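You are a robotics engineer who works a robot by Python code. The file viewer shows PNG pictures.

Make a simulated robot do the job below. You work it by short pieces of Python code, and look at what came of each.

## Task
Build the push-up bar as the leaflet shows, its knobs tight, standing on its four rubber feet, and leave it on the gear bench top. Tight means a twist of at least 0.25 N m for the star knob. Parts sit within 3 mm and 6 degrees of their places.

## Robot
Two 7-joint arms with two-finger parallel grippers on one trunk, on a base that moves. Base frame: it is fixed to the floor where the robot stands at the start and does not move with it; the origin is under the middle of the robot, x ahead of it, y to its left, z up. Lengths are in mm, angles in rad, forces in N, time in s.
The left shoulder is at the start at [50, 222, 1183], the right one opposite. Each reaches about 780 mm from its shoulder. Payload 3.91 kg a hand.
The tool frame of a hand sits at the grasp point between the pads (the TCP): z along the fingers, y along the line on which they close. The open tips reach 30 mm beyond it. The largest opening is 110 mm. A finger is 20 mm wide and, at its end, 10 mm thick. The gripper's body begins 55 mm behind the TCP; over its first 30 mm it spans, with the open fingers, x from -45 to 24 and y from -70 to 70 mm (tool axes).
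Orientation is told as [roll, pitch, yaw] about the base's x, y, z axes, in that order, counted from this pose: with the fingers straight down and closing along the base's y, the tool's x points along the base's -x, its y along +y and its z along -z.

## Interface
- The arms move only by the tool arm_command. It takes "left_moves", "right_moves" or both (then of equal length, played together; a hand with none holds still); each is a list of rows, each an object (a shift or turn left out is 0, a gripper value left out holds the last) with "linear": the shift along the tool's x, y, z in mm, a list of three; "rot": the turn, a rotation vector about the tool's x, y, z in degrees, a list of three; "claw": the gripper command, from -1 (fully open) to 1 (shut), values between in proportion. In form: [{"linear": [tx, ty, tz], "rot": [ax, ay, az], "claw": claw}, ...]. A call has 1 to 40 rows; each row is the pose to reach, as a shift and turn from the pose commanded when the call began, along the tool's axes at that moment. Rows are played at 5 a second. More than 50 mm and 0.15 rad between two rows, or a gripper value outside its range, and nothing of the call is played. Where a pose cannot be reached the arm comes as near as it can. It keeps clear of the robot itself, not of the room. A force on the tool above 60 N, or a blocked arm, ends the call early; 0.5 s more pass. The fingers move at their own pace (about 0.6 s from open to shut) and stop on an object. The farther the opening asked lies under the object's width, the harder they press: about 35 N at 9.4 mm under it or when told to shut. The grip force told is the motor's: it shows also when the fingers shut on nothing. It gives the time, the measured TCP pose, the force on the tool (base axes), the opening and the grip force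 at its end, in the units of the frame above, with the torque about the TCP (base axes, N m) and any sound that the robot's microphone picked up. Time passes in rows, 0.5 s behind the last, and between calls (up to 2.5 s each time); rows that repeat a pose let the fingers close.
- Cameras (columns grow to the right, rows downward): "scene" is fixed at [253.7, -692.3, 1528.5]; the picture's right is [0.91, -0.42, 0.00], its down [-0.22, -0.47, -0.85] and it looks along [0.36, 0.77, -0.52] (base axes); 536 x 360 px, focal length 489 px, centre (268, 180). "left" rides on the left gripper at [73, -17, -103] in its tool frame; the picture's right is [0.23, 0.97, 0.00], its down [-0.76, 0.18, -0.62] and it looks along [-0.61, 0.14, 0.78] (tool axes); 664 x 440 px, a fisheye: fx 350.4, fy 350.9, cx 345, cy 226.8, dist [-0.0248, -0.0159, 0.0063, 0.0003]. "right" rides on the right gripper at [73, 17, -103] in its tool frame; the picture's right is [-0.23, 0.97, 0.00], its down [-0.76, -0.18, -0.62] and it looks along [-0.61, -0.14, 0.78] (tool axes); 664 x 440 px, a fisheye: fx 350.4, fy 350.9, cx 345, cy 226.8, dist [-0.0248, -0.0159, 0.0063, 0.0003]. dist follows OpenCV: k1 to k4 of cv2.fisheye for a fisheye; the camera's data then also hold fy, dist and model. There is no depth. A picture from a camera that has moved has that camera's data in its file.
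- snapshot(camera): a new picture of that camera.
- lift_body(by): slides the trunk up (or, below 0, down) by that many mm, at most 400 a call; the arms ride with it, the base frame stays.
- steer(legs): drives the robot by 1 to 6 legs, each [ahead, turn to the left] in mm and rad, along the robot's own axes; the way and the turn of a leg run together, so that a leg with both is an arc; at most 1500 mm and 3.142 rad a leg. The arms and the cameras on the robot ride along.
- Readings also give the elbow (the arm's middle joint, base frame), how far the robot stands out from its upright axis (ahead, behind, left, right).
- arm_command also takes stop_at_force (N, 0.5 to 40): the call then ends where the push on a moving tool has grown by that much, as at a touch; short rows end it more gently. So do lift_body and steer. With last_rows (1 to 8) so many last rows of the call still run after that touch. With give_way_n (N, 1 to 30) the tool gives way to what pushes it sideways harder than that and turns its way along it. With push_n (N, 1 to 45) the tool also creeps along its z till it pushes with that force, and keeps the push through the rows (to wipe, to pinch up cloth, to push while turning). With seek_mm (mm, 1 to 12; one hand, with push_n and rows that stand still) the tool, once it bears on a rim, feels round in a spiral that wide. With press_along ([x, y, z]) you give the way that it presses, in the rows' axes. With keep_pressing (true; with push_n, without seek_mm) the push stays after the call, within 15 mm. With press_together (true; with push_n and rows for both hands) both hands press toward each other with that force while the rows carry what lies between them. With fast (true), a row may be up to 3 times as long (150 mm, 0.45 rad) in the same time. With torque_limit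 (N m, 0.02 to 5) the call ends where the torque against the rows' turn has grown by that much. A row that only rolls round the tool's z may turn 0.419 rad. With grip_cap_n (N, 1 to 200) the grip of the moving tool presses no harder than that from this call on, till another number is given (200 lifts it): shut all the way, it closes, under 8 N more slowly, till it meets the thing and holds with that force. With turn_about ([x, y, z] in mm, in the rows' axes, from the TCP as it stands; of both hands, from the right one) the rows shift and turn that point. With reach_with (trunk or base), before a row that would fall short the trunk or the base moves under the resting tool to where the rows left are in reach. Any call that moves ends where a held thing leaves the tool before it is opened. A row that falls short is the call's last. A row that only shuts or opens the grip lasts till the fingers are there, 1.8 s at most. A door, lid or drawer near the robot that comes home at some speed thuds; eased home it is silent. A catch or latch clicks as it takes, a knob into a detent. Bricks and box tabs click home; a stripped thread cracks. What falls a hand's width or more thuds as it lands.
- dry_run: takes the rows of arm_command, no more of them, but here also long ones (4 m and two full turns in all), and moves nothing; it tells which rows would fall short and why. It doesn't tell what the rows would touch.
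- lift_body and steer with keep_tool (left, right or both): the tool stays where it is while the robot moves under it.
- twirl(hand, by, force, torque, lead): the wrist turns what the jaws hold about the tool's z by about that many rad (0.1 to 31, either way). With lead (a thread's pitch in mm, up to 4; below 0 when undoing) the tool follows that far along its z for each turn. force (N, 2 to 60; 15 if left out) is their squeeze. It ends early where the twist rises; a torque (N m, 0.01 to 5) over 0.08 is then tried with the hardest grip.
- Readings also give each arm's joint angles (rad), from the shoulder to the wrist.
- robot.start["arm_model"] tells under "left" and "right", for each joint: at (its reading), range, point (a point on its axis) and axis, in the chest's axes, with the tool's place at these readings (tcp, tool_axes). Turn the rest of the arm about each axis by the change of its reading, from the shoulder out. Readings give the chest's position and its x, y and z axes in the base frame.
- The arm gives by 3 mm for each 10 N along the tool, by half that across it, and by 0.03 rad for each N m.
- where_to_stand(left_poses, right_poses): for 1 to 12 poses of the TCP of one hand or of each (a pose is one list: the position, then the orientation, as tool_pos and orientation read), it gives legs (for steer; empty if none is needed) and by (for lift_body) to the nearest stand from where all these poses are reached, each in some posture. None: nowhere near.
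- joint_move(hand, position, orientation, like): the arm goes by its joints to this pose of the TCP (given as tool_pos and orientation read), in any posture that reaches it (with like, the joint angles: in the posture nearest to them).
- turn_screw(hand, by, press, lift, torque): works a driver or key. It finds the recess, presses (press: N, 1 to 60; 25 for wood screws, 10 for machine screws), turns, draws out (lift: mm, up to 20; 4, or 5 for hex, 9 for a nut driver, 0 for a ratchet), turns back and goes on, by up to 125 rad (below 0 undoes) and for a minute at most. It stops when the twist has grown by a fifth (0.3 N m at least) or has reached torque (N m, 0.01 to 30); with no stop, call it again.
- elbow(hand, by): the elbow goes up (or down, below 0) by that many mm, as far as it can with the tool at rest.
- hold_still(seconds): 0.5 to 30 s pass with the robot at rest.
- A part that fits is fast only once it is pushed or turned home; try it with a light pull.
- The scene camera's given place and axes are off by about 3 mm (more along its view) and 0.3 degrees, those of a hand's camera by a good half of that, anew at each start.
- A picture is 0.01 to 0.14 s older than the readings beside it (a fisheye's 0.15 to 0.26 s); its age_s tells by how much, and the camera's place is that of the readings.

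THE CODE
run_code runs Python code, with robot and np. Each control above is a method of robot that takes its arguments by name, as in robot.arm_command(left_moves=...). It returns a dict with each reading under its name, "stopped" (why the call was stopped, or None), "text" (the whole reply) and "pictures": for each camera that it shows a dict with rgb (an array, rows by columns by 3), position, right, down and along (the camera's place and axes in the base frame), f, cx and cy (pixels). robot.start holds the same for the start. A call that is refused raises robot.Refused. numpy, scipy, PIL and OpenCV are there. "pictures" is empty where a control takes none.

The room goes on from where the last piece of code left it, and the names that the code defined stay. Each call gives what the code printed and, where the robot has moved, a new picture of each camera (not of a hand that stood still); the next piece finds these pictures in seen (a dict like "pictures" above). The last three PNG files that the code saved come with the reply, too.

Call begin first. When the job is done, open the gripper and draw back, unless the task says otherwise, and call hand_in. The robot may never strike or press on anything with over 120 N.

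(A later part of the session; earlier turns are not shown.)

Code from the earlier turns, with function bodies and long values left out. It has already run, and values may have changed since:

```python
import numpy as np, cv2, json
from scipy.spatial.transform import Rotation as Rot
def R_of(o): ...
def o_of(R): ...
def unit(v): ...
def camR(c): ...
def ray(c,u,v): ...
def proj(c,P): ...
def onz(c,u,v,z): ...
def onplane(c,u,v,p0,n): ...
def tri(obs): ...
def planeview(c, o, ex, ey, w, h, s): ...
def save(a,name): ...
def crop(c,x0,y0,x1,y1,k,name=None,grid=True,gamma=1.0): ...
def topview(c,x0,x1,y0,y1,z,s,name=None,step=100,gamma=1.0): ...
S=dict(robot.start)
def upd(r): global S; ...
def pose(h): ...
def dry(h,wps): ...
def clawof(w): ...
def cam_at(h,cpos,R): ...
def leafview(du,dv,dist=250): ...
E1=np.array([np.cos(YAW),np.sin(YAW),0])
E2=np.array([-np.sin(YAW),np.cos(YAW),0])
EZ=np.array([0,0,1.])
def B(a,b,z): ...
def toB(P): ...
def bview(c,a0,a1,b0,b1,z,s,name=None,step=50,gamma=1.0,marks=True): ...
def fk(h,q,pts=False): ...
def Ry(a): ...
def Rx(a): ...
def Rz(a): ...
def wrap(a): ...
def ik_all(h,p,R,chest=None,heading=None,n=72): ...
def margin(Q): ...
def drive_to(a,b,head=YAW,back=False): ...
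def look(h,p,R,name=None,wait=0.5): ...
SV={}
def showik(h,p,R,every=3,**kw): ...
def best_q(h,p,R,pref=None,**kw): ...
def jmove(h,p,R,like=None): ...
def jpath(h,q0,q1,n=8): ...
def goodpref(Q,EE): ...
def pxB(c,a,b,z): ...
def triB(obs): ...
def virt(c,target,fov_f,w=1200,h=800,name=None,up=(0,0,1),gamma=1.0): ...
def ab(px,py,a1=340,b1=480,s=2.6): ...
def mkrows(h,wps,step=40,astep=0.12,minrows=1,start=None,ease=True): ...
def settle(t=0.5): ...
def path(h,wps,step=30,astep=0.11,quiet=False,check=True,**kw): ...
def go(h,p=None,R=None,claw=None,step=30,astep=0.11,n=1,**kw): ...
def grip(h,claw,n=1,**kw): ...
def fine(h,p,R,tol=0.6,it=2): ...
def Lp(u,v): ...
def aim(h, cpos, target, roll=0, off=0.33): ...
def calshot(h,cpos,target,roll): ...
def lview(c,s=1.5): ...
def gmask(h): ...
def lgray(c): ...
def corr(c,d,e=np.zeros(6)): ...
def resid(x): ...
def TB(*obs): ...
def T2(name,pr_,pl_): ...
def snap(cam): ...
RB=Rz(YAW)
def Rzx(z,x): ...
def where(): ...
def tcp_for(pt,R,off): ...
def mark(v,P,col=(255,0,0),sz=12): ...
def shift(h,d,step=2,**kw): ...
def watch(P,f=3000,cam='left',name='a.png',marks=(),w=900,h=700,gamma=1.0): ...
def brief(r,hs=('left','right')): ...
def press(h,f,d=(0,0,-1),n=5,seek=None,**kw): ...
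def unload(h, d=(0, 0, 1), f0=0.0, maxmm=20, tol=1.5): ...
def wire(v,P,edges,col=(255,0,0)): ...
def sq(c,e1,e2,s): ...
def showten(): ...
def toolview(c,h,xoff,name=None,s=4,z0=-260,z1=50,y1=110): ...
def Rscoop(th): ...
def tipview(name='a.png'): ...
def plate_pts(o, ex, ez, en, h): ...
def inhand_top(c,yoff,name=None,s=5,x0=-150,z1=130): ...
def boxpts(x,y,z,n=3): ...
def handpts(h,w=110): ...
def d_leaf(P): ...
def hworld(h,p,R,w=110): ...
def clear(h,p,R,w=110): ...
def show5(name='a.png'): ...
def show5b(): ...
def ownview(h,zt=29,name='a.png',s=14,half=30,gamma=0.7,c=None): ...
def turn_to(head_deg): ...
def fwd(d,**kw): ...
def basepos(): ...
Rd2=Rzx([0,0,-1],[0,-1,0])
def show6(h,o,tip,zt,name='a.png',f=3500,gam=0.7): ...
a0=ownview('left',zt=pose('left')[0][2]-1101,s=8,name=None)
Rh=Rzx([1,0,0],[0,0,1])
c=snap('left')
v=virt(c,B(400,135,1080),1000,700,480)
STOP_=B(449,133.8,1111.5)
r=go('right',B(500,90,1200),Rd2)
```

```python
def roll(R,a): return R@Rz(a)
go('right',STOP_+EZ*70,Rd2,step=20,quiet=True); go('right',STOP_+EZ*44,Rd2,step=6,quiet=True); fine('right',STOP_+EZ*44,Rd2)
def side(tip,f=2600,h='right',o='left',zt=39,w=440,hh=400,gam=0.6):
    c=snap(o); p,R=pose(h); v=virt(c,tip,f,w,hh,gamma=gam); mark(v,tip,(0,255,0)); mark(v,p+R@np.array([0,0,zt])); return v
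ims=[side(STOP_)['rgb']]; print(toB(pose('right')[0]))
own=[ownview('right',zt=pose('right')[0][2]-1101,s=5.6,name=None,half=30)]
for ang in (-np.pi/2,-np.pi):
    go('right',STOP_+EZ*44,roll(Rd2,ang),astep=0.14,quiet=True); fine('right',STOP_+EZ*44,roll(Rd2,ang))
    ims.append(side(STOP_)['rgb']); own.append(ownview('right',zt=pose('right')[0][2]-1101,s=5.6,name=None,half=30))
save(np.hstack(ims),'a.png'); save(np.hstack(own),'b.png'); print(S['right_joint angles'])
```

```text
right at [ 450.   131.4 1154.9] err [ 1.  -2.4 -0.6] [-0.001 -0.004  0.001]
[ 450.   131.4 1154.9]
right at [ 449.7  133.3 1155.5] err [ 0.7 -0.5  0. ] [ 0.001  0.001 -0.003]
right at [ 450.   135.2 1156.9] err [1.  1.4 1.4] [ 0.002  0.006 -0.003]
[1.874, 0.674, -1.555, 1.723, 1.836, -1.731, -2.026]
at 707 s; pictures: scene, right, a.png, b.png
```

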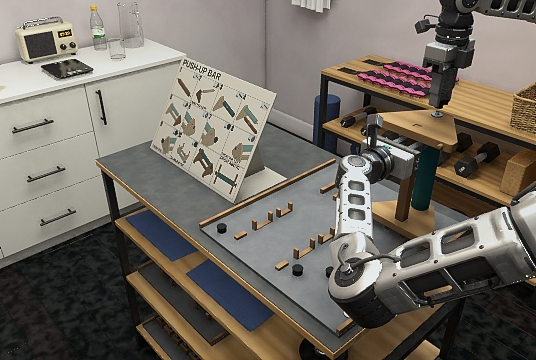

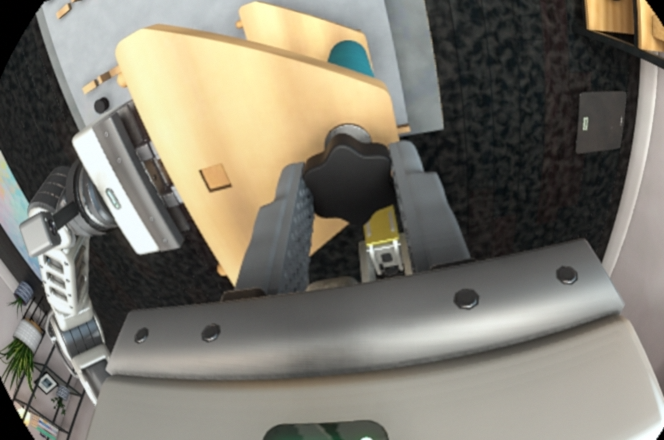

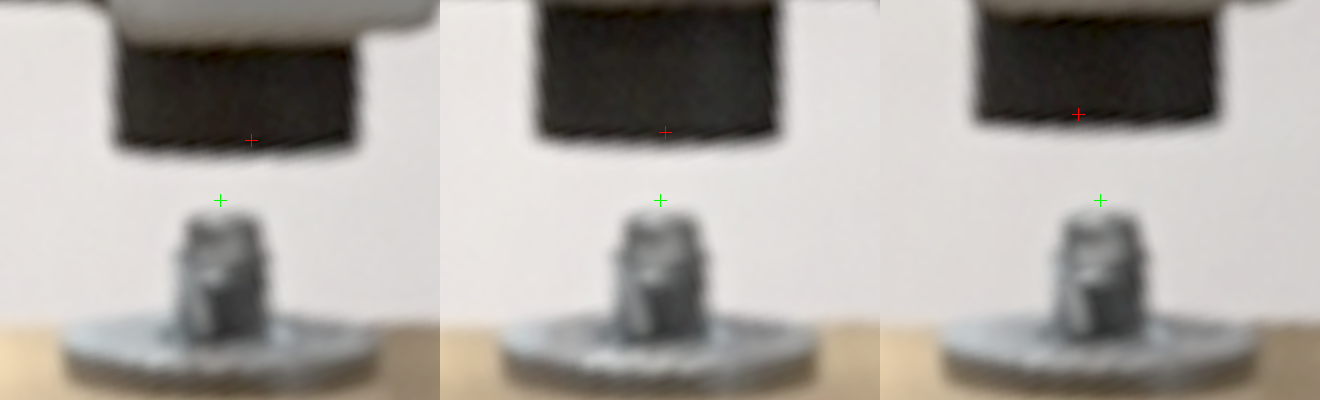

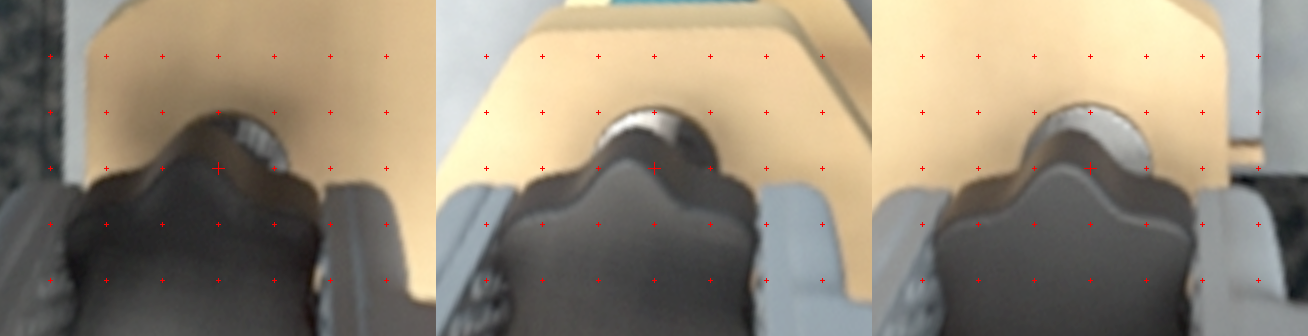

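```python
KAX=np.array([-1.3,0.3,39.])
shift('right',[-0.6,0,-3],step=1,quiet=True); shift('right',[0,0,-12],step=0.7,stop_at_force=3); r=settle(); brief(r)
save(side(STOP_,w=700,hh=500)['rgb'],'a.png')
```

```text
right B [ 448.3  134.8 1146.6] z [ 0.     0.002 -1.   ] x [0.003 1.    0.002] F [0.4 0.1 0.4] T [-0.01 -0.08  0.  ] w 34.6 g 35.1
   t 711.1 | stopped in row 15 (right hand): the force on the tool changed by as much as was asked; the commanded pose now lies on the row's line, as far along as the tool got
left B [ 361.6  133.4 1057.8] z [ 1.    -0.001  0.005] x [-0.005  0.001  1.   ] F [0.8 0.8 0.2] T [ 0.08 -0.04  0.  ] w 21.6 g 34.8
right B [ 448.4  134.8 1146.6] z [ 0.     0.002 -1.   ] x [0.003 1.    0.002] F [-0.3 -0.5  0.6] T [-0.05 -0.08  0.  ] w 34.6 g 34.3
at 712 s; pictures: scene, right, left, a.png
```

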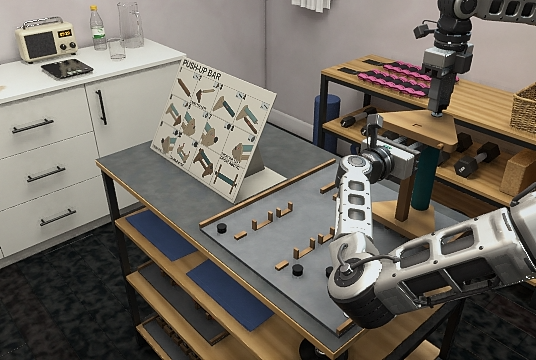

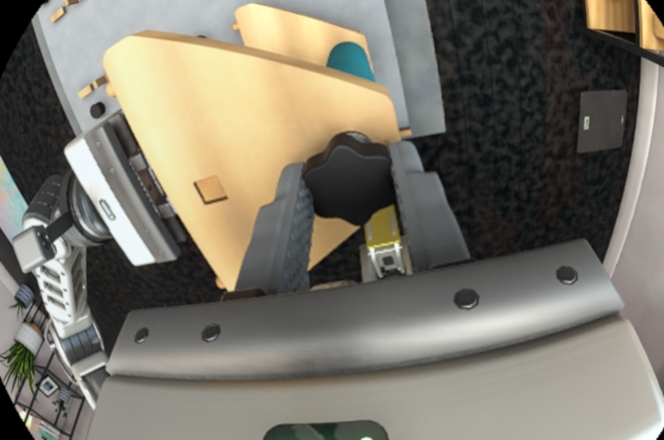

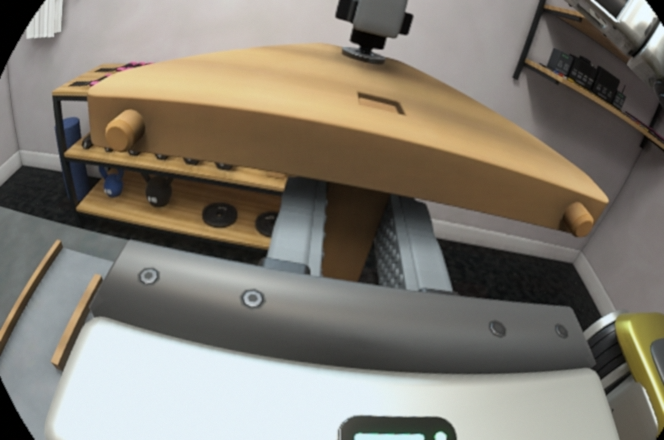

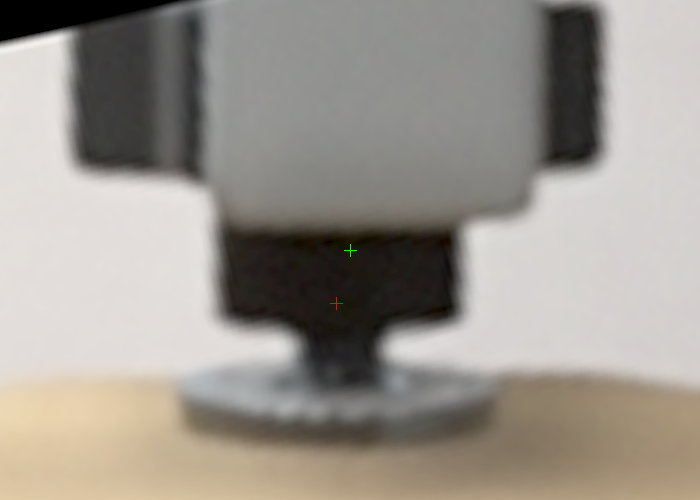

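```python
def turn(h,ang,push=None,tl=None,about=None,st=0.2,lead=0,**kw):
    n=int(np.ceil(abs(ang)/st)); rows=[{'rot':[0,0,float(np.degrees(ang*(i+1)/n))],'linear':[0,0,float(lead*ang*(i+1)/n/2/np.pi)]} for i in range(n)]
    if push: kw['push_n']=push
    if tl: kw['torque_limit']=tl
    if about is not None: kw['turn_about']=[float(x) for x in about]
    r=upd(robot.arm_command(**{h+'_moves':rows},**kw)); brief(r,(h,)); return r
press('right',5,n=5); a0=side(STOP_,w=640,hh=500)['rgb']
turn('right',4.6,push=5,tl=0.15,about=KAX,st=0.14); r=settle(); brief(r); print(S['right_joint angles'])
save(np.hstack([a0,side(STOP_,w=640,hh=500)['rgb']]),'a.png')
```

```text
right B [ 448.5  135.1 1146.5] z [-0.002  0.001 -1.   ] x [0.005 1.    0.001] F [ 0.7 -0.6  4.2] T [-0.07 -0.3  -0.04] w 34.6 g 34.7
right B [ 447.   134.  1145.4] z [ 0.001  0.002 -1.   ] x [-0.993 -0.115 -0.001] F [ 0.4 -0.7  4.1] T [-0.2  -0.28  0.03] w 34.6 g 34.3
left B [ 361.6  133.3 1057.8] z [ 1.    -0.002  0.004] x [-0.004  0.     1.   ] F [-0.7  1.1  0.5] T [ 0.08 -0.01  0.02] w 21.6 g 34.7
right B [ 447.   134.  1145.4] z [ 0.001  0.002 -1.   ] x [-0.993 -0.115 -0.001] F [ 0.7 -0.6  4.1] T [-0.16 -0.28  0.01] w 34.6 g 35.2
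[2.011, 0.663, -1.765, 1.74, 1.922, -1.595, 2.545]
at 721 s; pictures: scene, right, left, a.png
```

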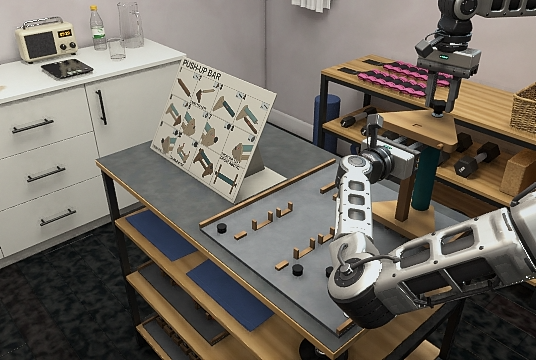

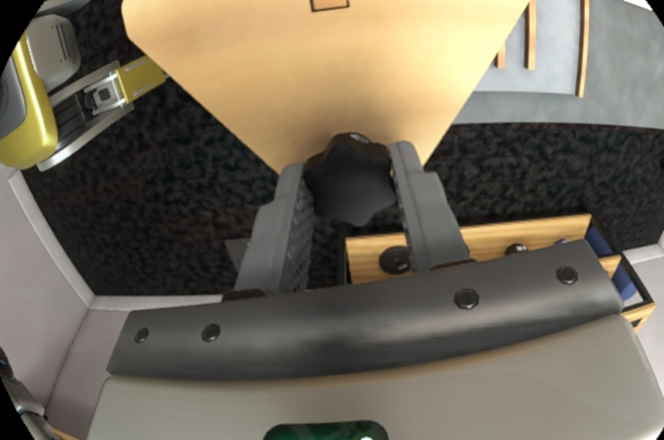

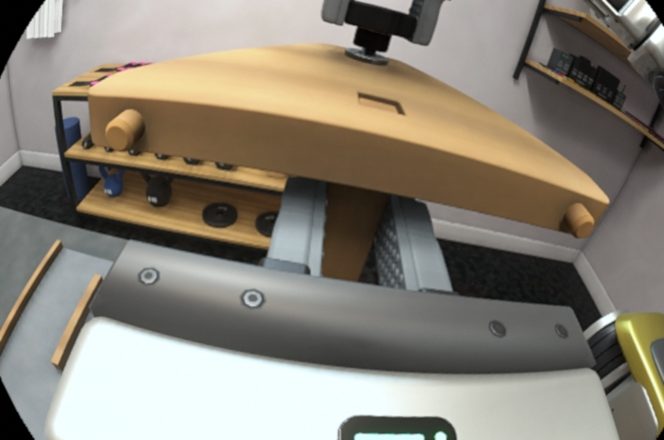

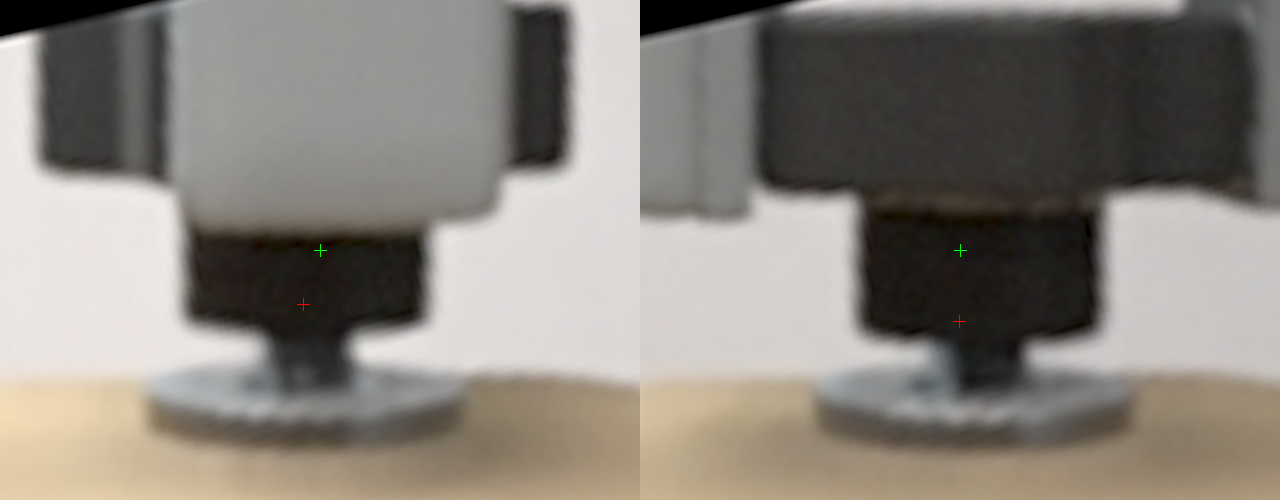

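```python
unload('right',f0=0,tol=1.2)
p,R=pose('right'); KC=p+R@np.array([KAX[0],KAX[1],0]); print(toB(KC))
def upright(R,zdir):
    z=unit(zdir); x=unit(R[:,0]-(R[:,0]@z)*z); return np.c_[x,np.cross(z,x),z]
def regrip(h,back,center,zdir,wopen=49):
    grip_q=upd(robot.arm_command(**{h+'_moves':[{'claw':clawof(wopen)}]}))
    p,R=pose(h); Rt=upright(R,zdir)
    turn(h,-back,st=0.3); settle()
    tgt=center+unit(zdir)*((p-center)@unit(zdir))
    fine(h,tgt,roll(Rt,-back),tol=0.8,it=1)
    r=upd(robot.arm_command(**{h+'_moves':[{'claw':1.0}]})); r=settle(); brief(r,(h,))
ST=np.radians(240); ims=[]
for k in range(3):
    regrip('right',ST,KC,-EZ)
    r=turn('right',ST,tl=0.15,st=0.2,lead=1.25); ims.append(side(STOP_,w=440,hh=500)['rgb'])
    if r['stopped']: break
save(np.hstack(ims),'a.png')
```

```text
right B [ 448.3  133.1 1145.8] z [-0.001  0.002 -1.   ] x [-0.993 -0.115  0.001] F [ 0.   0.7 -0.2] T [-0.09 -0.19  0.01] w 34.6 g 34.6
[ 449.5  133.6 1145.8]
right B [ 448.8  133.4 1146.9] z [-0.007  0.001 -1.   ] x [ 0.397  0.918 -0.002] F [-0.9  0.2  0. ] T [0.   0.   0.01] w 48.7 g 0.0
right at [ 447.9  133.8 1145.6] err [-1.6  0.3  0.8] [-0.005  0.001  0.003]
right B [ 448.   133.9 1145.5] z [-0.002 -0.005 -1.   ] x [ 0.394  0.919 -0.005] F [0.2 0.5 0. ] T [-0.01 -0.03  0.  ] w 34.8 g 34.9
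right B [ 447.8  133.3 1143. ] z [ 0.004  0.003 -1.   ] x [-0.994 -0.11  -0.004] F [0.2 0.8 3. ] T [ 0.03 -0.04  0.06] w 34.8 g 34.3
right B [ 449.   135.2 1142.9] z [-0.002 -0.004 -1.   ] x [ 0.396  0.918 -0.004] F [ 0.4 -0.2  0.1] T [-0.01  0.02 -0.02] w 49.7 g 0.0
right at [ 447.9  131.2 1142.8] err [-1.6 -2.3 -0.5] [ 0.005 -0.005  0.007]
right B [ 447.7  131.4 1142.8] z [ 0.006  0.003 -1.   ] x [0.39  0.921 0.005] F [-0.6  0.1  0. ] T [ 0.04  0.03 -0.03] w 34.7 g 35.2
right B [ 449.   131.7 1142.7] z [ 0.001  0.009 -1.   ] x [-0.993 -0.115 -0.002] F [0.5 0.7 3. ] T [0.06 0.05 0.03] w 34.7 g 35.1
right B [ 447.4  132.9 1142.6] z [ 0.002  0.002 -1.   ] x [0.394 0.919 0.003] F [-0.2 -0.1 -0.3] T [-0.    0.02 -0.03] w 48.7 g 0.1
right at [ 449.7  132.9 1140.1] err [ 0.2 -0.7 -1.2] [ 0.002 -0.001  0.008]
right B [ 449.6  132.9 1140.2] z [ 0.002  0.001 -1.   ] x [0.387 0.922 0.002] F [ 0.1  0.3 -0.1] T [0.02 0.02 0.  ] w 34.7 g 35.2
right B [ 451.1  133.7 1140.1] z [-0.01   0.006 -1.   ] x [-0.992 -0.122  0.009] F [-3.2 -0.3 -0.4] T [0.1  0.15 0.02] w 34.6 g 35.2
at 757 s; pictures: scene, right, left, a.png
```

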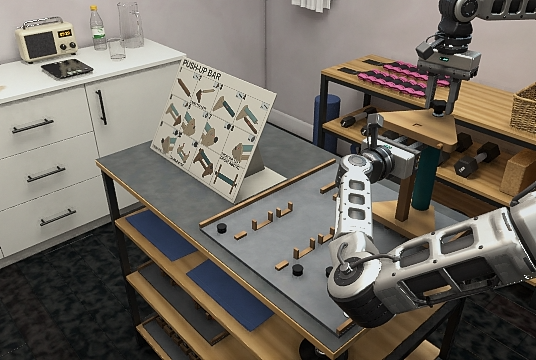

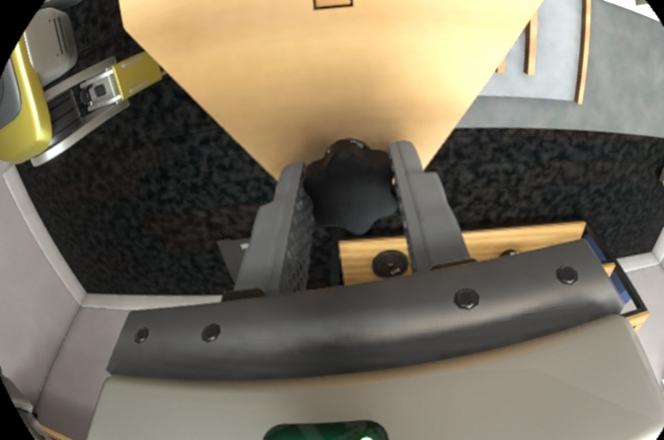

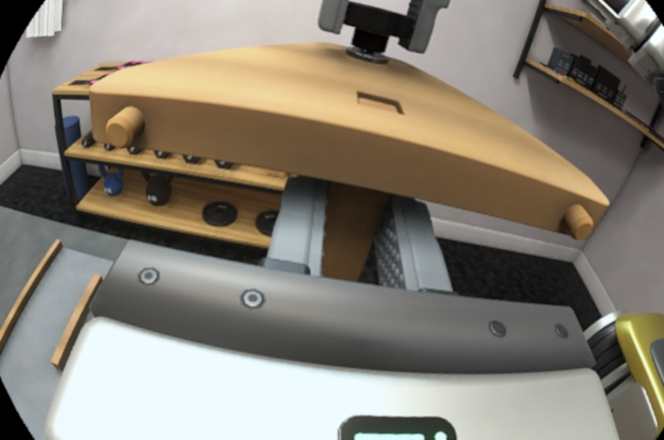

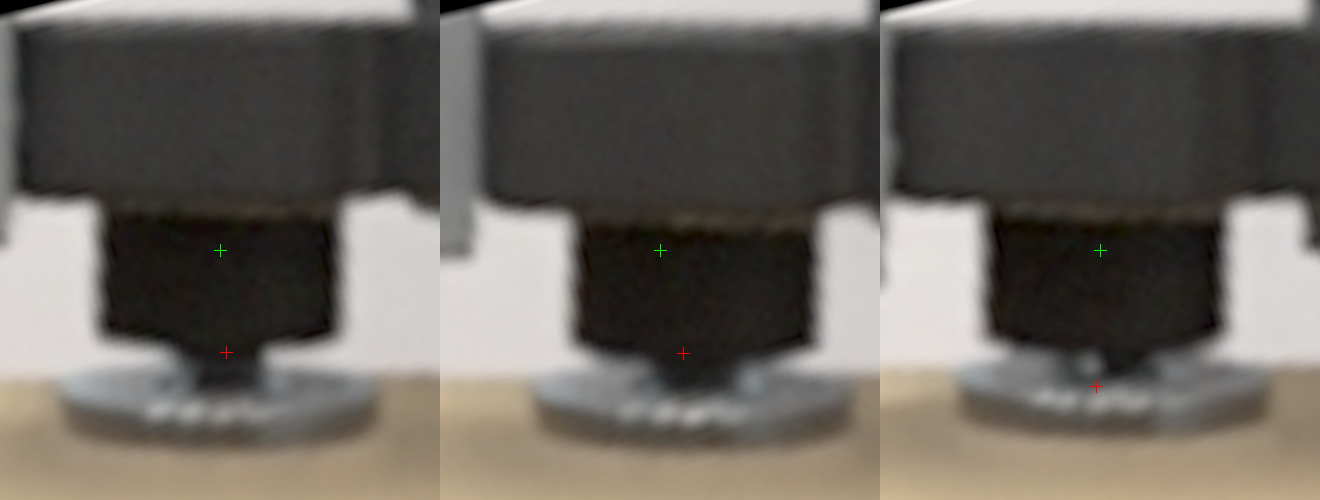

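```python
def regrip(h,back,center,zdir,wopen=49):
    upd(robot.arm_command(**{h+'_moves':[{'claw':clawof(wopen)}]})); settle()
    p,R=pose(h); Rt=roll(upright(R,zdir),-back)
    go(h,center,roll(Rt,back/2),astep=0.14,quiet=True,check=False) if False else None
    n=int(np.ceil(abs(back)/0.3)); upd(robot.arm_command(**{h+'_moves':[{'rot':[0,0,float(-np.degrees(back*(i+1)/n))]} for i in range(n)]})); settle()
    go(h,center,Rt,quiet=True,check=False,n=3); 
    upd(robot.arm_command(**{h+'_moves':[{'claw':1.0}]})); r=settle(); brief(r,(h,))
ims=[]; KC=B(448.6,133.4,1143.5)
for k in range(3):
    regrip('right',ST,KC-EZ*0.8*k,-EZ)
    press('right',7,n=4)
    r=turn('right',ST,tl=0.15,st=0.14,push=7); ims.append(side(STOP_,w=440,hh=500)['rgb'])
    if r['stopped']: break
    unload('right',f0=0,tol=2)
save(np.hstack(ims),'a.png')
```

```text
right B [ 448.8  134.7 1144.8] z [ 0.005 -0.003 -1.   ] x [ 0.386  0.922 -0.001] F [-0.7 -1.  -0.2] T [-0.   -0.01  0.  ] w 34.6 g 35.4
right B [ 448.5  134.5 1145.8] z [ 0.006 -0.001 -1.   ] x [0.386 0.922 0.001] F [ 0.9 -0.8  5.6] T [-0.03 -0.05  0.01] w 34.6 g 35.3
right B [ 449.5  134.8 1142.3] z [ 0.003  0.007 -1.   ] x [-0.992 -0.122 -0.004] F [0.4 0.8 6.9] T [ 0.23 -0.02  0.04] w 34.6 g 35.0
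right B [ 449.7  133.9 1145.2] z [ 0.002  0.001 -1.   ] x [-0.992 -0.123 -0.002] F [ 0.2 -0.5 -1.4] T [ 0.21  0.02 -0.01] w 34.6 g 34.8
right B [ 449.7  132.6 1143.9] z [-0.003  0.    -1.   ] x [ 0.396  0.918 -0.001] F [ 1.2 -0.2 -0.6] T [-0.02  0.04 -0.01] w 34.8 g 35.0
right B [ 449.5  132.3 1143.8] z [-0.002  0.002 -1.   ] x [0.396 0.918 0.001] F [0.5 0.3 8. ] T [-0.07 -0.12 -0.01] w 34.8 g 35.0
right B [ 448.9  132.6 1142.8] z [-0.007 -0.001 -1.   ] x [-0.992 -0.124  0.007] F [-2.5  0.5  8.3] T [-0.02  0.08  0.03] w 34.8 g 35.4
right B [ 448.9  132.6 1143.1] z [-0.007  0.    -1.   ] x [-0.993 -0.121  0.007] F [-2.7 -0.1 -0.2] T [0.07 0.14 0.  ] w 34.8 g 35.0
right B [ 448.8  131.3 1142.9] z [-0.002  0.002 -1.   ] x [0.392 0.92  0.001] F [0.4 0.5 0.5] T [ 0.02 -0.03  0.02] w 34.5 g 34.5
right B [ 448.5  130.9 1142.8] z [-0.002  0.002 -1.   ] x [0.392 0.92  0.001] F [-0.   0.2  5.9] T [-0.08 -0.12  0.01] w 34.5 g 35.0
right B [ 449.2  132.7 1140.8] z [-0.004  0.007 -1.   ] x [-0.993 -0.119  0.003] F [-1.6  0.4  7.8] T [0.1  0.13 0.  ] w 34.5 g 35.0
right B [ 449.8  133.  1140.9] z [-0.002  0.005 -1.   ] x [-0.993 -0.117  0.001] F [-1.2  0.2  0.7] T [0.16 0.21 0.  ] w 34.5 g 34.9
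at 808 s; pictures: scene, left, a.png
```

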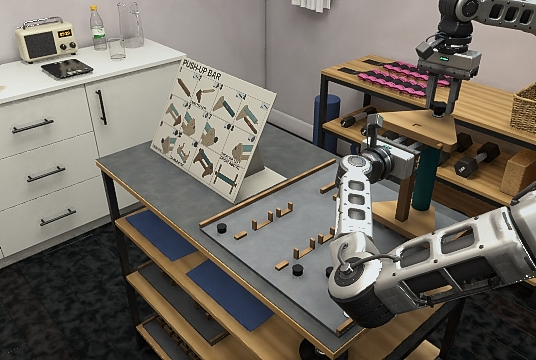

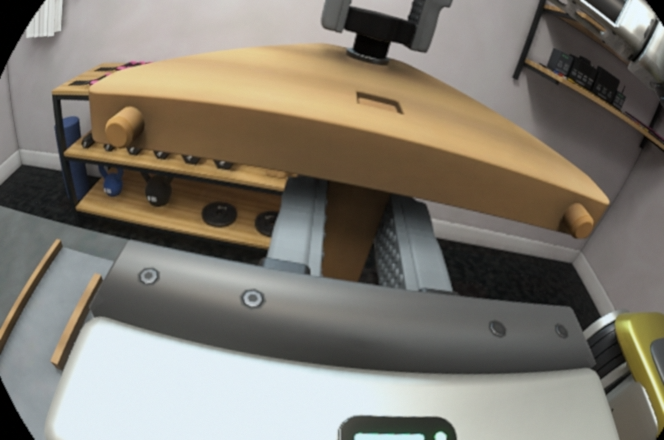

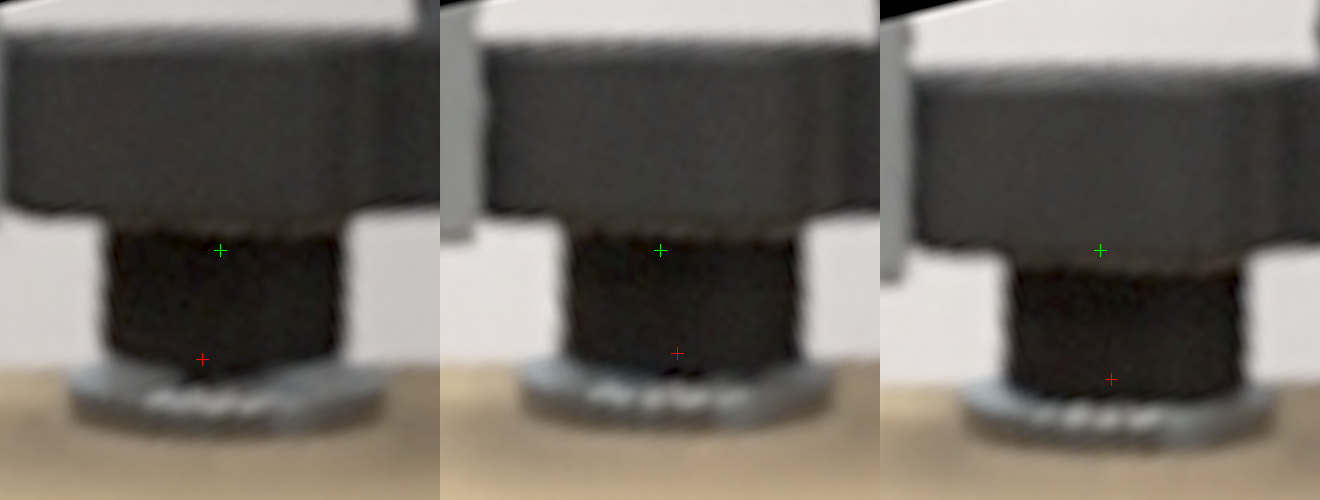

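```python
ims=[]
for k in range(3):
    regrip('right',ST,KC-EZ*(2.6+0.7*k),-EZ)
    press('right',7,n=4)
    r=turn('right',ST,tl=0.15,st=0.1 if False else 0.11,push=7); ims.append(side(STOP_,w=440,hh=500)['rgb'])
    if r['stopped']: break
    unload('right',f0=0,tol=2)
r=settle(); brief(r); print(S['right_joint angles'])
save(np.hstack(ims),'a.png')
```

```text
right B [ 448.5  132.2 1140.1] z [ 0.001 -0.001 -1.   ] x [ 0.394  0.919 -0.001] F [-0.1 -0.6  0.3] T [ 0.02 -0.02  0.  ] w 34.8 g 34.7
right B [ 448.4  131.9 1140.1] z [ 0.001 -0.    -1.   ] x [ 0.392  0.92  -0.   ] F [ 0.4 -0.5  8.7] T [-0.07 -0.09  0.02] w 34.8 g 34.7
right B [ 448.7  132.  1139.9] z [ 0.001  0.003 -1.   ] x [ 0.717 -0.697 -0.001] F [0.5 0.2 0.4] T [ 0.01 -0.03 -0.1 ] w 34.5 g 34.5
   t 823.5 | stopped in row 19 (right hand): the torque grew by the amount asked; the commanded pose is now the measured one
left B [ 362.2  133.3 1058.2] z [ 1.    -0.001  0.003] x [-0.003  0.002  1.   ] F [ 0.4 -0.7  0. ] T [ 0.04  0.01 -0.01] w 21.6 g 34.8
right B [ 448.6  131.9 1139.9] z [ 0.003  0.004 -1.   ] x [ 0.717 -0.697 -0.001] F [0.2 1.2 0.8] T [-0.01  0.01 -0.1 ] w 34.5 g 35.3
[1.712, 0.668, -1.395, 1.752, 1.728, -1.808, 0.354]
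at 824 s; pictures: scene, right, left, a.png
```

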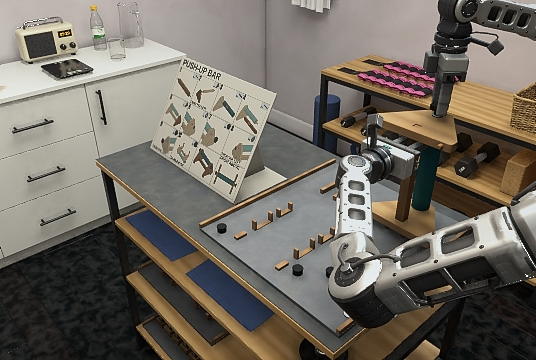

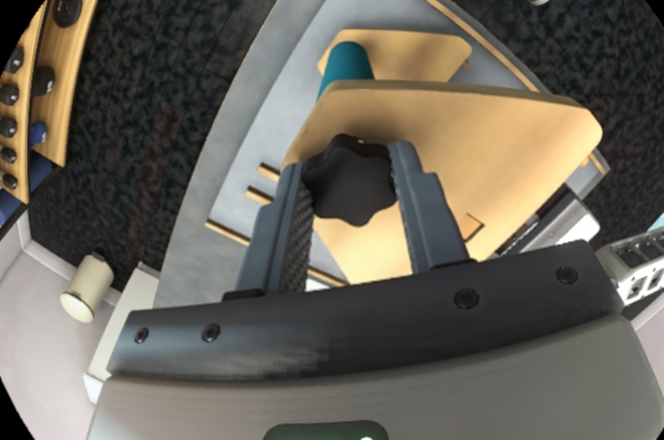

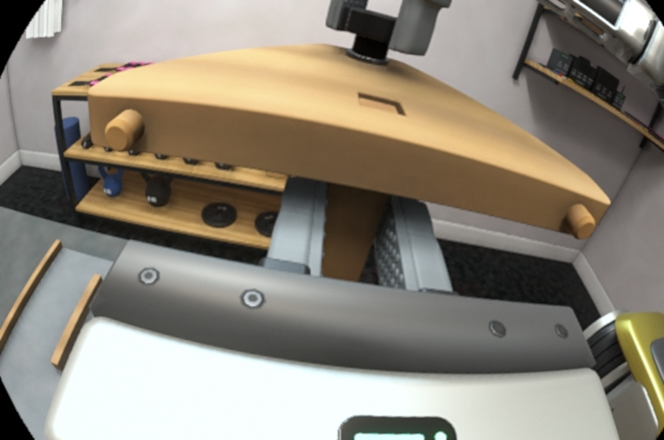

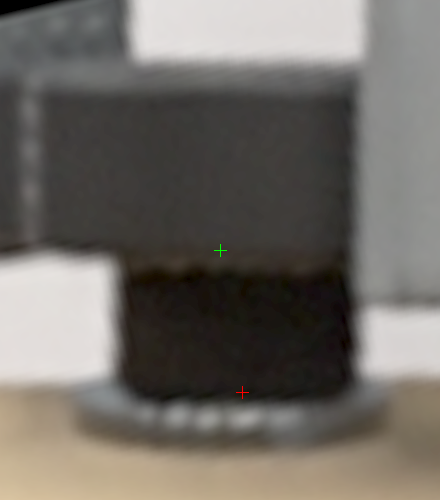

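```python
def tighten(h,target=0.45,stepa=0.03,maxn=30):
    R0_=pose(h)[1]; o='left' if h=='right' else 'right'
    for i in range(maxn):
        r=upd(robot.arm_command(**{h+'_moves':[{'rot':[0,0,float(np.degrees(stepa))]}]*4}))
        p,R=pose(h); tz=-(np.array(r[h+'_torque'])@R[:,2]); ang=Rot.from_matrix(R0_.T@R).as_rotvec()[2]
        ex=[l for l in r['text'].split('\n') if 'sound' in l.lower() or 'crack' in l.lower() or 'click' in l.lower()]
        print(i,'ang %.3f tz %.2f'%(ang,tz),'F',(RB.T@np.array(r[h+'_ft_force'])).round(1),'w',r[h+'_grip_width'],'| other T',(RB.T@np.array(r[o+'_torque'])).round(2),ex)
        if tz>=target or r['stopped']: break
    return tz
tighten('right',0.42,0.03,20);
```

```text
0 ang 0.023 tz 0.03 F [ 0.1 -0.1  0.3] w 34.5 | other T [-0.05 -0.   -0.03] []
1 ang 0.052 tz 0.14 F [-0.5 -1.5  0.6] w 34.5 | other T [-0.05  0.07  0.  ] []
2 ang 0.081 tz 0.15 F [-1.  -0.4  0.2] w 34.5 | other T [ 0.02  0.04 -0.01] []
3 ang 0.111 tz 0.12 F [-0.1 -0.7 -0.1] w 34.5 | other T [-0.02 -0.   -0.01] []
4 ang 0.146 tz 0.08 F [-0.7 -1.6 -0.5] w 34.5 | other T [0.01 0.05 0.01] []
5 ang 0.166 tz 0.16 F [ 0.6 -1.4 -0.2] w 34.5 | other T [-0.   -0.01 -0.01] []
6 ang 0.198 tz 0.13 F [ 0.1 -1.7 -0.3] w 34.5 | other T [-0.05  0.04  0.02] []
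7 ang 0.231 tz 0.09 F [-0.7 -1.3 -0.3] w 34.5 | other T [-0.06 -0.01  0.02] []
8 ang 0.260 tz 0.12 F [-0.4 -1.9  0.1] w 34.5 | other T [-0.01 -0.01  0.07] []
9 ang 0.293 tz 0.13 F [ 0.5 -0.7  0.1] w 34.5 | other T [-0.03 -0.01 -0.01] []
10 ang 0.322 tz 0.15 F [ 0.2 -1.2 -0.1] w 34.5 | other T [ 0.02 -0.06  0.01] []
11 ang 0.353 tz 0.12 F [-0.5 -1.  -0.2] w 34.5 | other T [-0.01  0.   -0.01] []
12 ang 0.383 tz 0.17 F [-0.  -2.1  0.1] w 34.5 | other T [-0.07  0.01  0.  ] []
13 ang 0.412 tz 0.14 F [-0.6 -0.7 -0.5] w 34.5 | other T [0.01 0.02 0.03] []
14 ang 0.444 tz 0.10 F [ 0.4 -0.8  0.5] w 34.5 | other T [-0.03  0.02  0.02] []
15 ang 0.469 tz 0.11 F [-0.  -1.   0.9] w 34.5 | other T [ 0.   -0.02 -0.01] []
16 ang 0.500 tz 0.16 F [ 0.3 -2.4  0.3] w 34.5 | other T [-0.03 -0.    0.04] []
17 ang 0.530 tz 0.14 F [ 0.4 -2.4 -1.3] w 34.5 | other T [-0.04  0.05 -0.01] []
18 ang 0.563 tz 0.17 F [ 0.5 -1.8 -0.2] w 34.5 | other T [ 0.01 -0.   -0.01] []
19 ang 0.592 tz 0.17 F [-0.7 -1.6  0.9] w 34.5 | other T [-0.03  0.04 -0.01] []
at 843 s; pictures: scene, right, left
```

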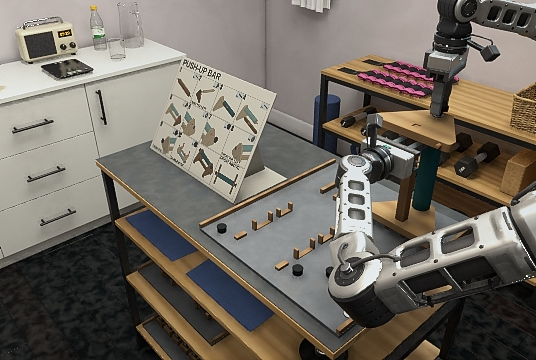

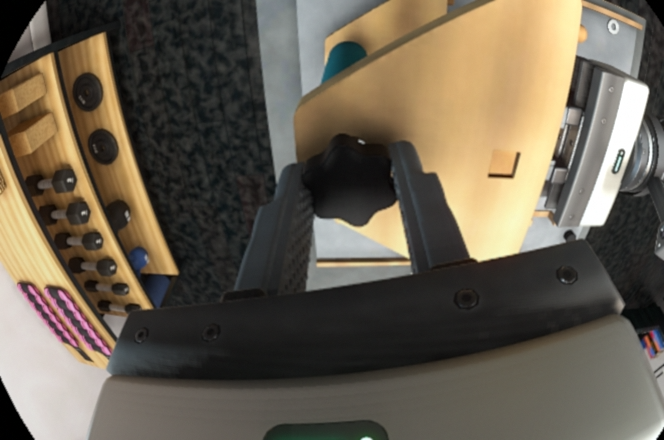

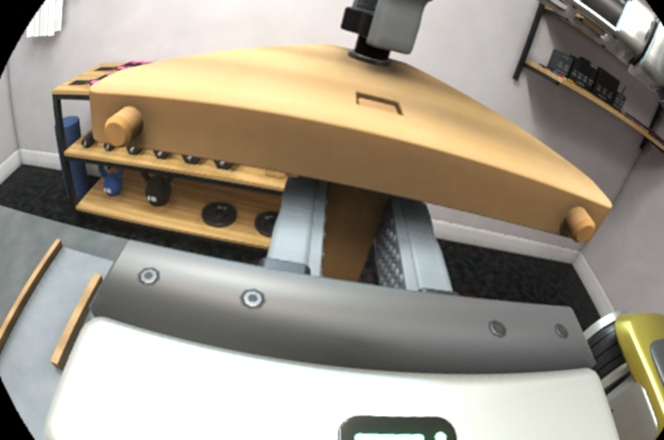

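```python
press('right',15,n=6)
for i in range(4):
    r=turn('right',0.4,tl=0.25,st=0.04,push=15)
    if r['stopped']: break
print(S['right_joint angles']); save(side(STOP_,w=640,hh=500)['rgb'],'a.png')
```

```text
right B [ 448.   132.  1140.2] z [ 0.004  0.002 -1.   ] x [ 0.207 -0.978 -0.001] F [-0.1 -2.7 13.5] T [-0.22 -0.07  0.11] w 34.5 g 34.9
right B [ 447.9  131.9 1140.2] z [ 0.004  0.001 -1.   ] x [-0.187 -0.982 -0.002] F [ 0.9 -2.8 14.2] T [-0.18 -0.15  0.24] w 34.5 g 34.9
right B [ 448.   131.9 1140.1] z [ 0.006  0.002 -1.   ] x [-0.557 -0.831 -0.005] F [-0.4 -4.5 15.4] T [-0.24 -0.16  0.13] w 34.5 g 35.0
right B [ 448.2  132.3 1139.5] z [ 0.005  0.001 -1.   ] x [-0.832 -0.554 -0.005] F [ 0.9 -4.2 14.8] T [-0.23 -0.14  0.37] w 34.5 g 35.1
right B [ 448.4  131.4 1139.6] z [ 0.005  0.001 -1.   ] x [-0.98  -0.199 -0.005] F [-0.6 -1.1  0.1] T [-0.01  0.01  0.07] w 34.5 g 34.8
   t 857.0 | stopped in row 10 (right hand): the torque grew by the amount asked; the commanded pose is now the measured one
[1.737, 0.674, -1.424, 1.754, 1.744, -1.794, 2.522]
at 857 s; pictures: scene, right, left, a.png
```

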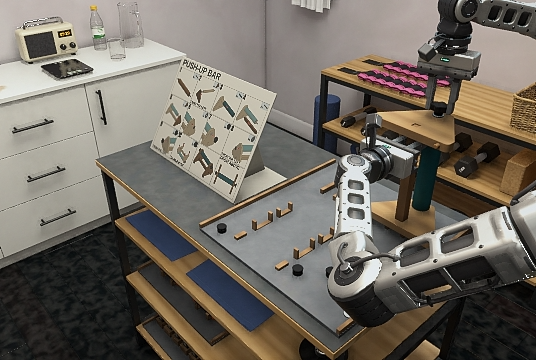

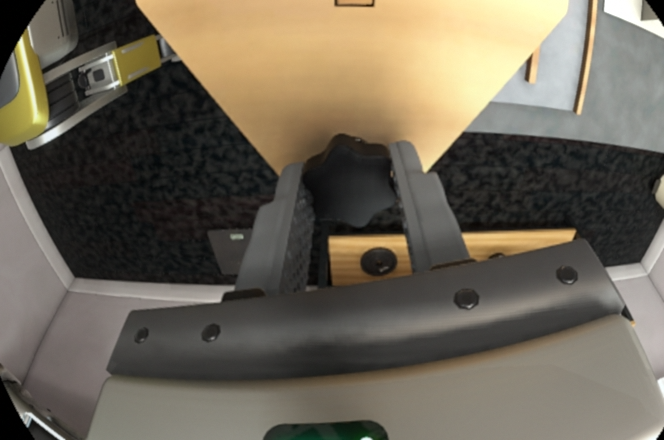

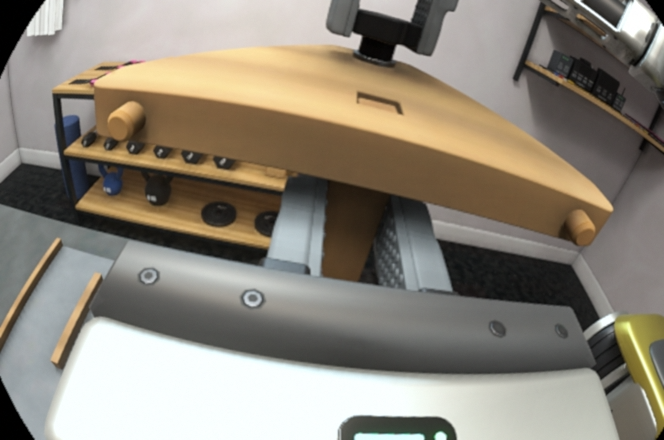

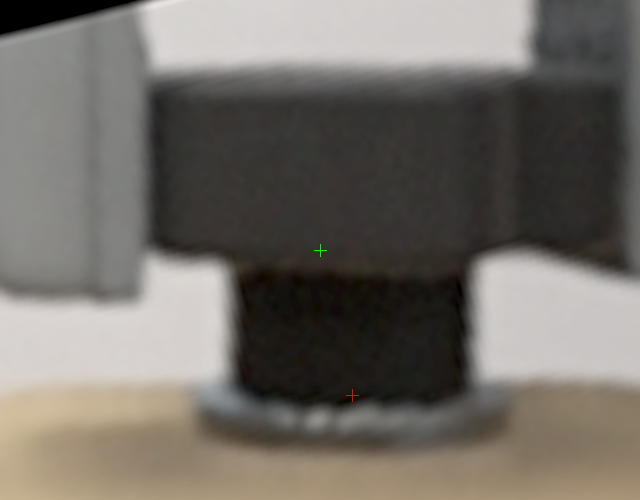

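```python
tighten('right',0.40,0.015,10);
```

```text
0 ang 0.013 tz 0.17 F [-0.2 -0.6  0.1] w 34.5 | other T [-0.07  0.05  0.  ] []
1 ang 0.023 tz 0.26 F [ 0.3 -2.6  0.6] w 34.5 | other T [-0.11 -0.02  0.  ] []
2 ang 0.035 tz 0.34 F [-0.7 -1.9 -0.2] w 34.5 | other T [-0.14 -0.03 -0.01] []
3 ang 0.048 tz 0.44 F [ 0.5 -3.7  2.6] w 34.5 | other T [-0.14 -0.08 -0.06] []
at 861 s; pictures: scene, left
```

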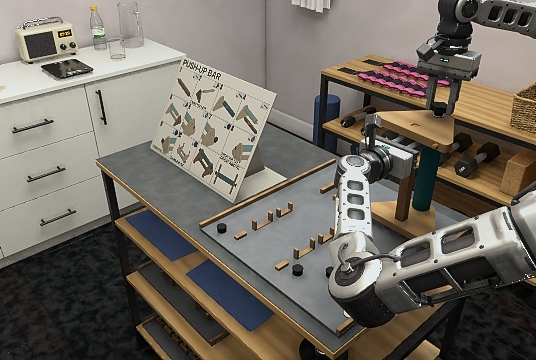

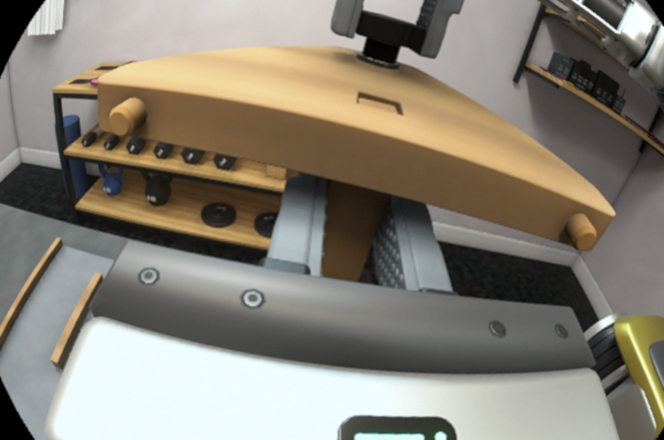

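```python
turn('right',-0.05,st=0.02); grip('right',clawof(54)); shift('right',[0,0,60],step=6,quiet=True)
grip('left',clawof(50)); p,R=pose('left'); go('left',p-R[:,2]*110,R,step=12)
v=watch(B(400,135,1070),f=1100,name='a.png',h=500)
PIV=B(351,135,843.3)
def tipM(ph): return Rot.from_rotvec(-E2*ph).as_matrix()
Rt0=Rzx([0,1,0],[0,0,1]); Pt0=B(449,135-10,975)
print((RB.T@tipM(np.pi/2)@EZ).round(2))
for db in (0,-80):
  for cz in (1220,1100):
    ch=np.array(S['chest position'])+E2*db; ch[2]=cz; out=[]
    for ph in np.radians([0,30,60,90]):
        M=tipM(ph); Q,EE=ik_all('left',PIV+M@(Pt0-PIV),M@Rt0,chest=ch)
        ok=(Q[:,1]<2.2)&(EE[:,2]>940) if len(Q) else np.array([])
        if ok.any(): i=np.argmax(np.where(ok,margin(Q),-1)); out.append((Q[i].round(1).tolist(),round(float(margin(Q)[i]),2)))
        else: out.append(None)
    print(db,cz,out)
for nm,h,p,R in [('washerR by right','right',B(79,40,860),Rzx([0,0,-1],[0,-1,0])),('foot3 by left','left',B(55,395,858),Rzx([0,1,-1],[0,-1,0]))]:
    ch=np.array(S['chest position']); ch[2]=1090; Q,EE=ik_all(h,p,R,chest=ch); print(nm,len(Q),margin(Q).max() if len(Q) else None)
```

```text
right B [ 447.9  131.7 1141.1] z [ 0.005 -0.    -1.   ] x [-0.983 -0.183 -0.005] F [0.3 1.  2.5] T [-0.03 -0.02 -0.01] w 34.5 g 34.8
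right B [ 446.8  131.7 1138.1] z [ 0.005 -0.    -1.   ] x [-0.983 -0.183 -0.005] F [ 0.4 -0.2 -0.4] T [-0.03  0.04 -0.01] w 53.4 g 0.1
left B [ 362.4  134.1 1058.8] z [1.    0.002 0.004] x [-0.004  0.006  1.   ] F [0.  0.1 0. ] T [0.01 0.02 0.  ] w 50.3 g 0.1
left B [ 250.5  133.  1057.4] z [1.    0.001 0.003] x [-0.003  0.006  1.   ] F [ 0.1 -0.   0.5] T [ 0.02 -0.02 -0.02] w 50.3 g 0.0
[-1.  0.  0.]
0 1220 [([0.7, -0.2, -1.6, 1.4, -0.9, -1.5, -1.6], 0.21), ([0.6, 0.1, -1.5, 1.8, -0.9, -1.5, -1.2], 0.47), ([0.3, 0.3, -1.2, 2.0, -1.1, -1.2, -0.8], 0.55), ([0.1, 0.4, -0.9, 1.9, -1.2, -0.9, -0.1], 0.58)]
0 1100 [([1.0, -0.2, -1.6, 1.6, -0.5, -1.8, -1.7], 0.18), ([1.1, 0.0, -1.5, 2.0, -0.5, -1.8, -1.3], 0.17), ([1.0, 0.3, -1.5, 2.2, -0.6, -1.8, -0.7], 0.25), ([0.9, 0.6, -1.6, 2.3, -0.7, -1.6, -0.0], 0.25)]
-80 1220 [([0.8, -0.2, -1.5, 1.1, -0.8, -1.4, -1.4], 0.16), ([0.9, 0.1, -1.6, 1.5, -0.7, -1.5, -1.0], 0.45), ([0.7, 0.3, -1.3, 1.7, -0.8, -1.3, -0.6], 0.7), ([0.4, 0.4, -1.1, 1.7, -1.0, -1.0, 0.1], 0.81)]
-80 1100 [([1.1, -0.2, -1.5, 1.4, -0.5, -1.6, -1.6], 0.2), ([1.0, 0.0, -1.4, 1.7, -0.5, -1.6, -1.3], 0.45), ([1.0, 0.3, -1.4, 2.0, -0.5, -1.5, -0.7], 0.52), ([0.9, 0.6, -1.5, 2.0, -0.6, -1.4, -0.0], 0.5)]
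washerR by right 0 None
foot3 by left 85 0.9072346803652436
at 868 s; pictures: scene, right, left, a.png
```

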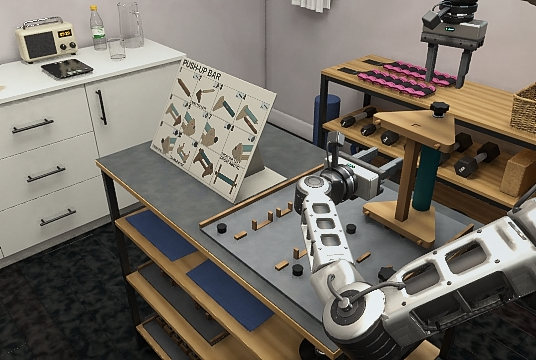

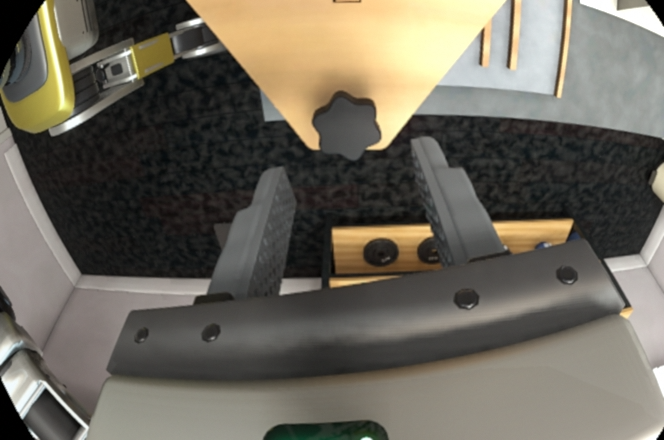

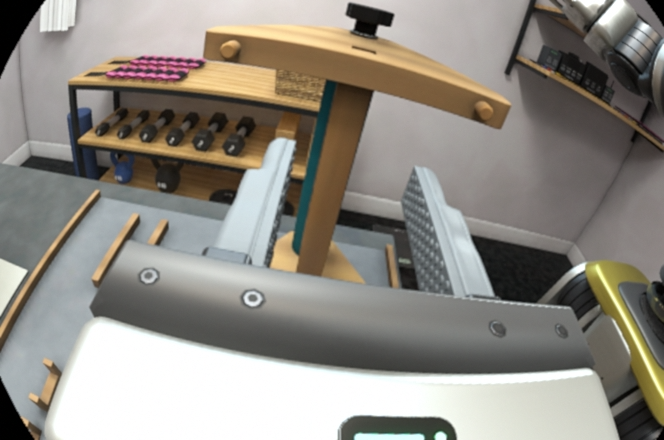

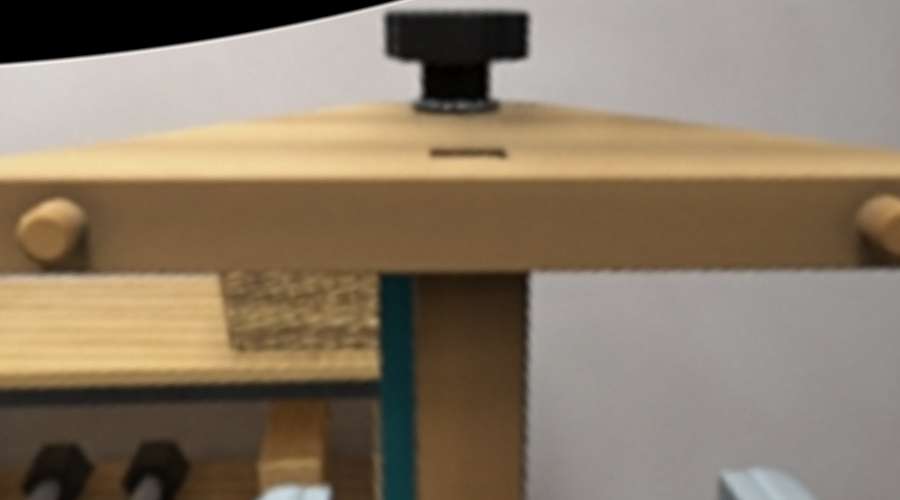

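```python
go('right',B(600,40,1180),Rd2,quiet=True,claw=-1)
Rf=Rzx([0,0,-1],[0,1,0])
go('left',B(200,120,1060),Rzx([0.5,0,-0.87],[0.87,0,0.5]),quiet=True)
go('left',B(130,150,1020),Rf,quiet=True,claw=clawof(38)); print(S['left_joint angles'])
r=upd(robot.lift_body(by=-80,keep_tool='both')); where(); brief(r)
go('left',B(140,200,1000),Rf,quiet=True,claw=-1); settle(); c=snap('left'); SV['ft0']=c
bview(c,10,330,10,290,845,3,'a.png',step=20); print(S['left_joint angles'],toB(S['left_elbow']))
```

```text
Traceback (most recent call last):
  File "code99", line 5, in <module>
    go('left',B(130,150,1020),Rf,quiet=True,claw=clawof(38)); print(S['left_joint angles'])
    ~~^^^^^^^^^^^^^^^^^^^^^^^^^^^^^^^^^^^^^^^^^^^^^^^^^^^^^^
  File "code24", line 42, in go
    return path(h,[dict(p=p,R=R,claw=claw,n=n)],step,astep,**kw)
  File "code24", line 37, in path
    if 'every row' not in t: raise RuntimeError('DRY '+t)
                             ^^^^^^^^^^^^^^^^^^^^^^^^^^^^
RuntimeError: DRY left hand would fall short: row 9, 10, 11, 12, 13, 14, 15, 16, 17, 18 (row 9: joint 3, 7 at its end (1 is at the shoulder); short by 3.0 mm and 0.052 rad; another posture of the arm reaches the last pose; with reach_with the robot looks for a place from which the rows are in reach)
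at 875 s; pictures: scene, right, left
```

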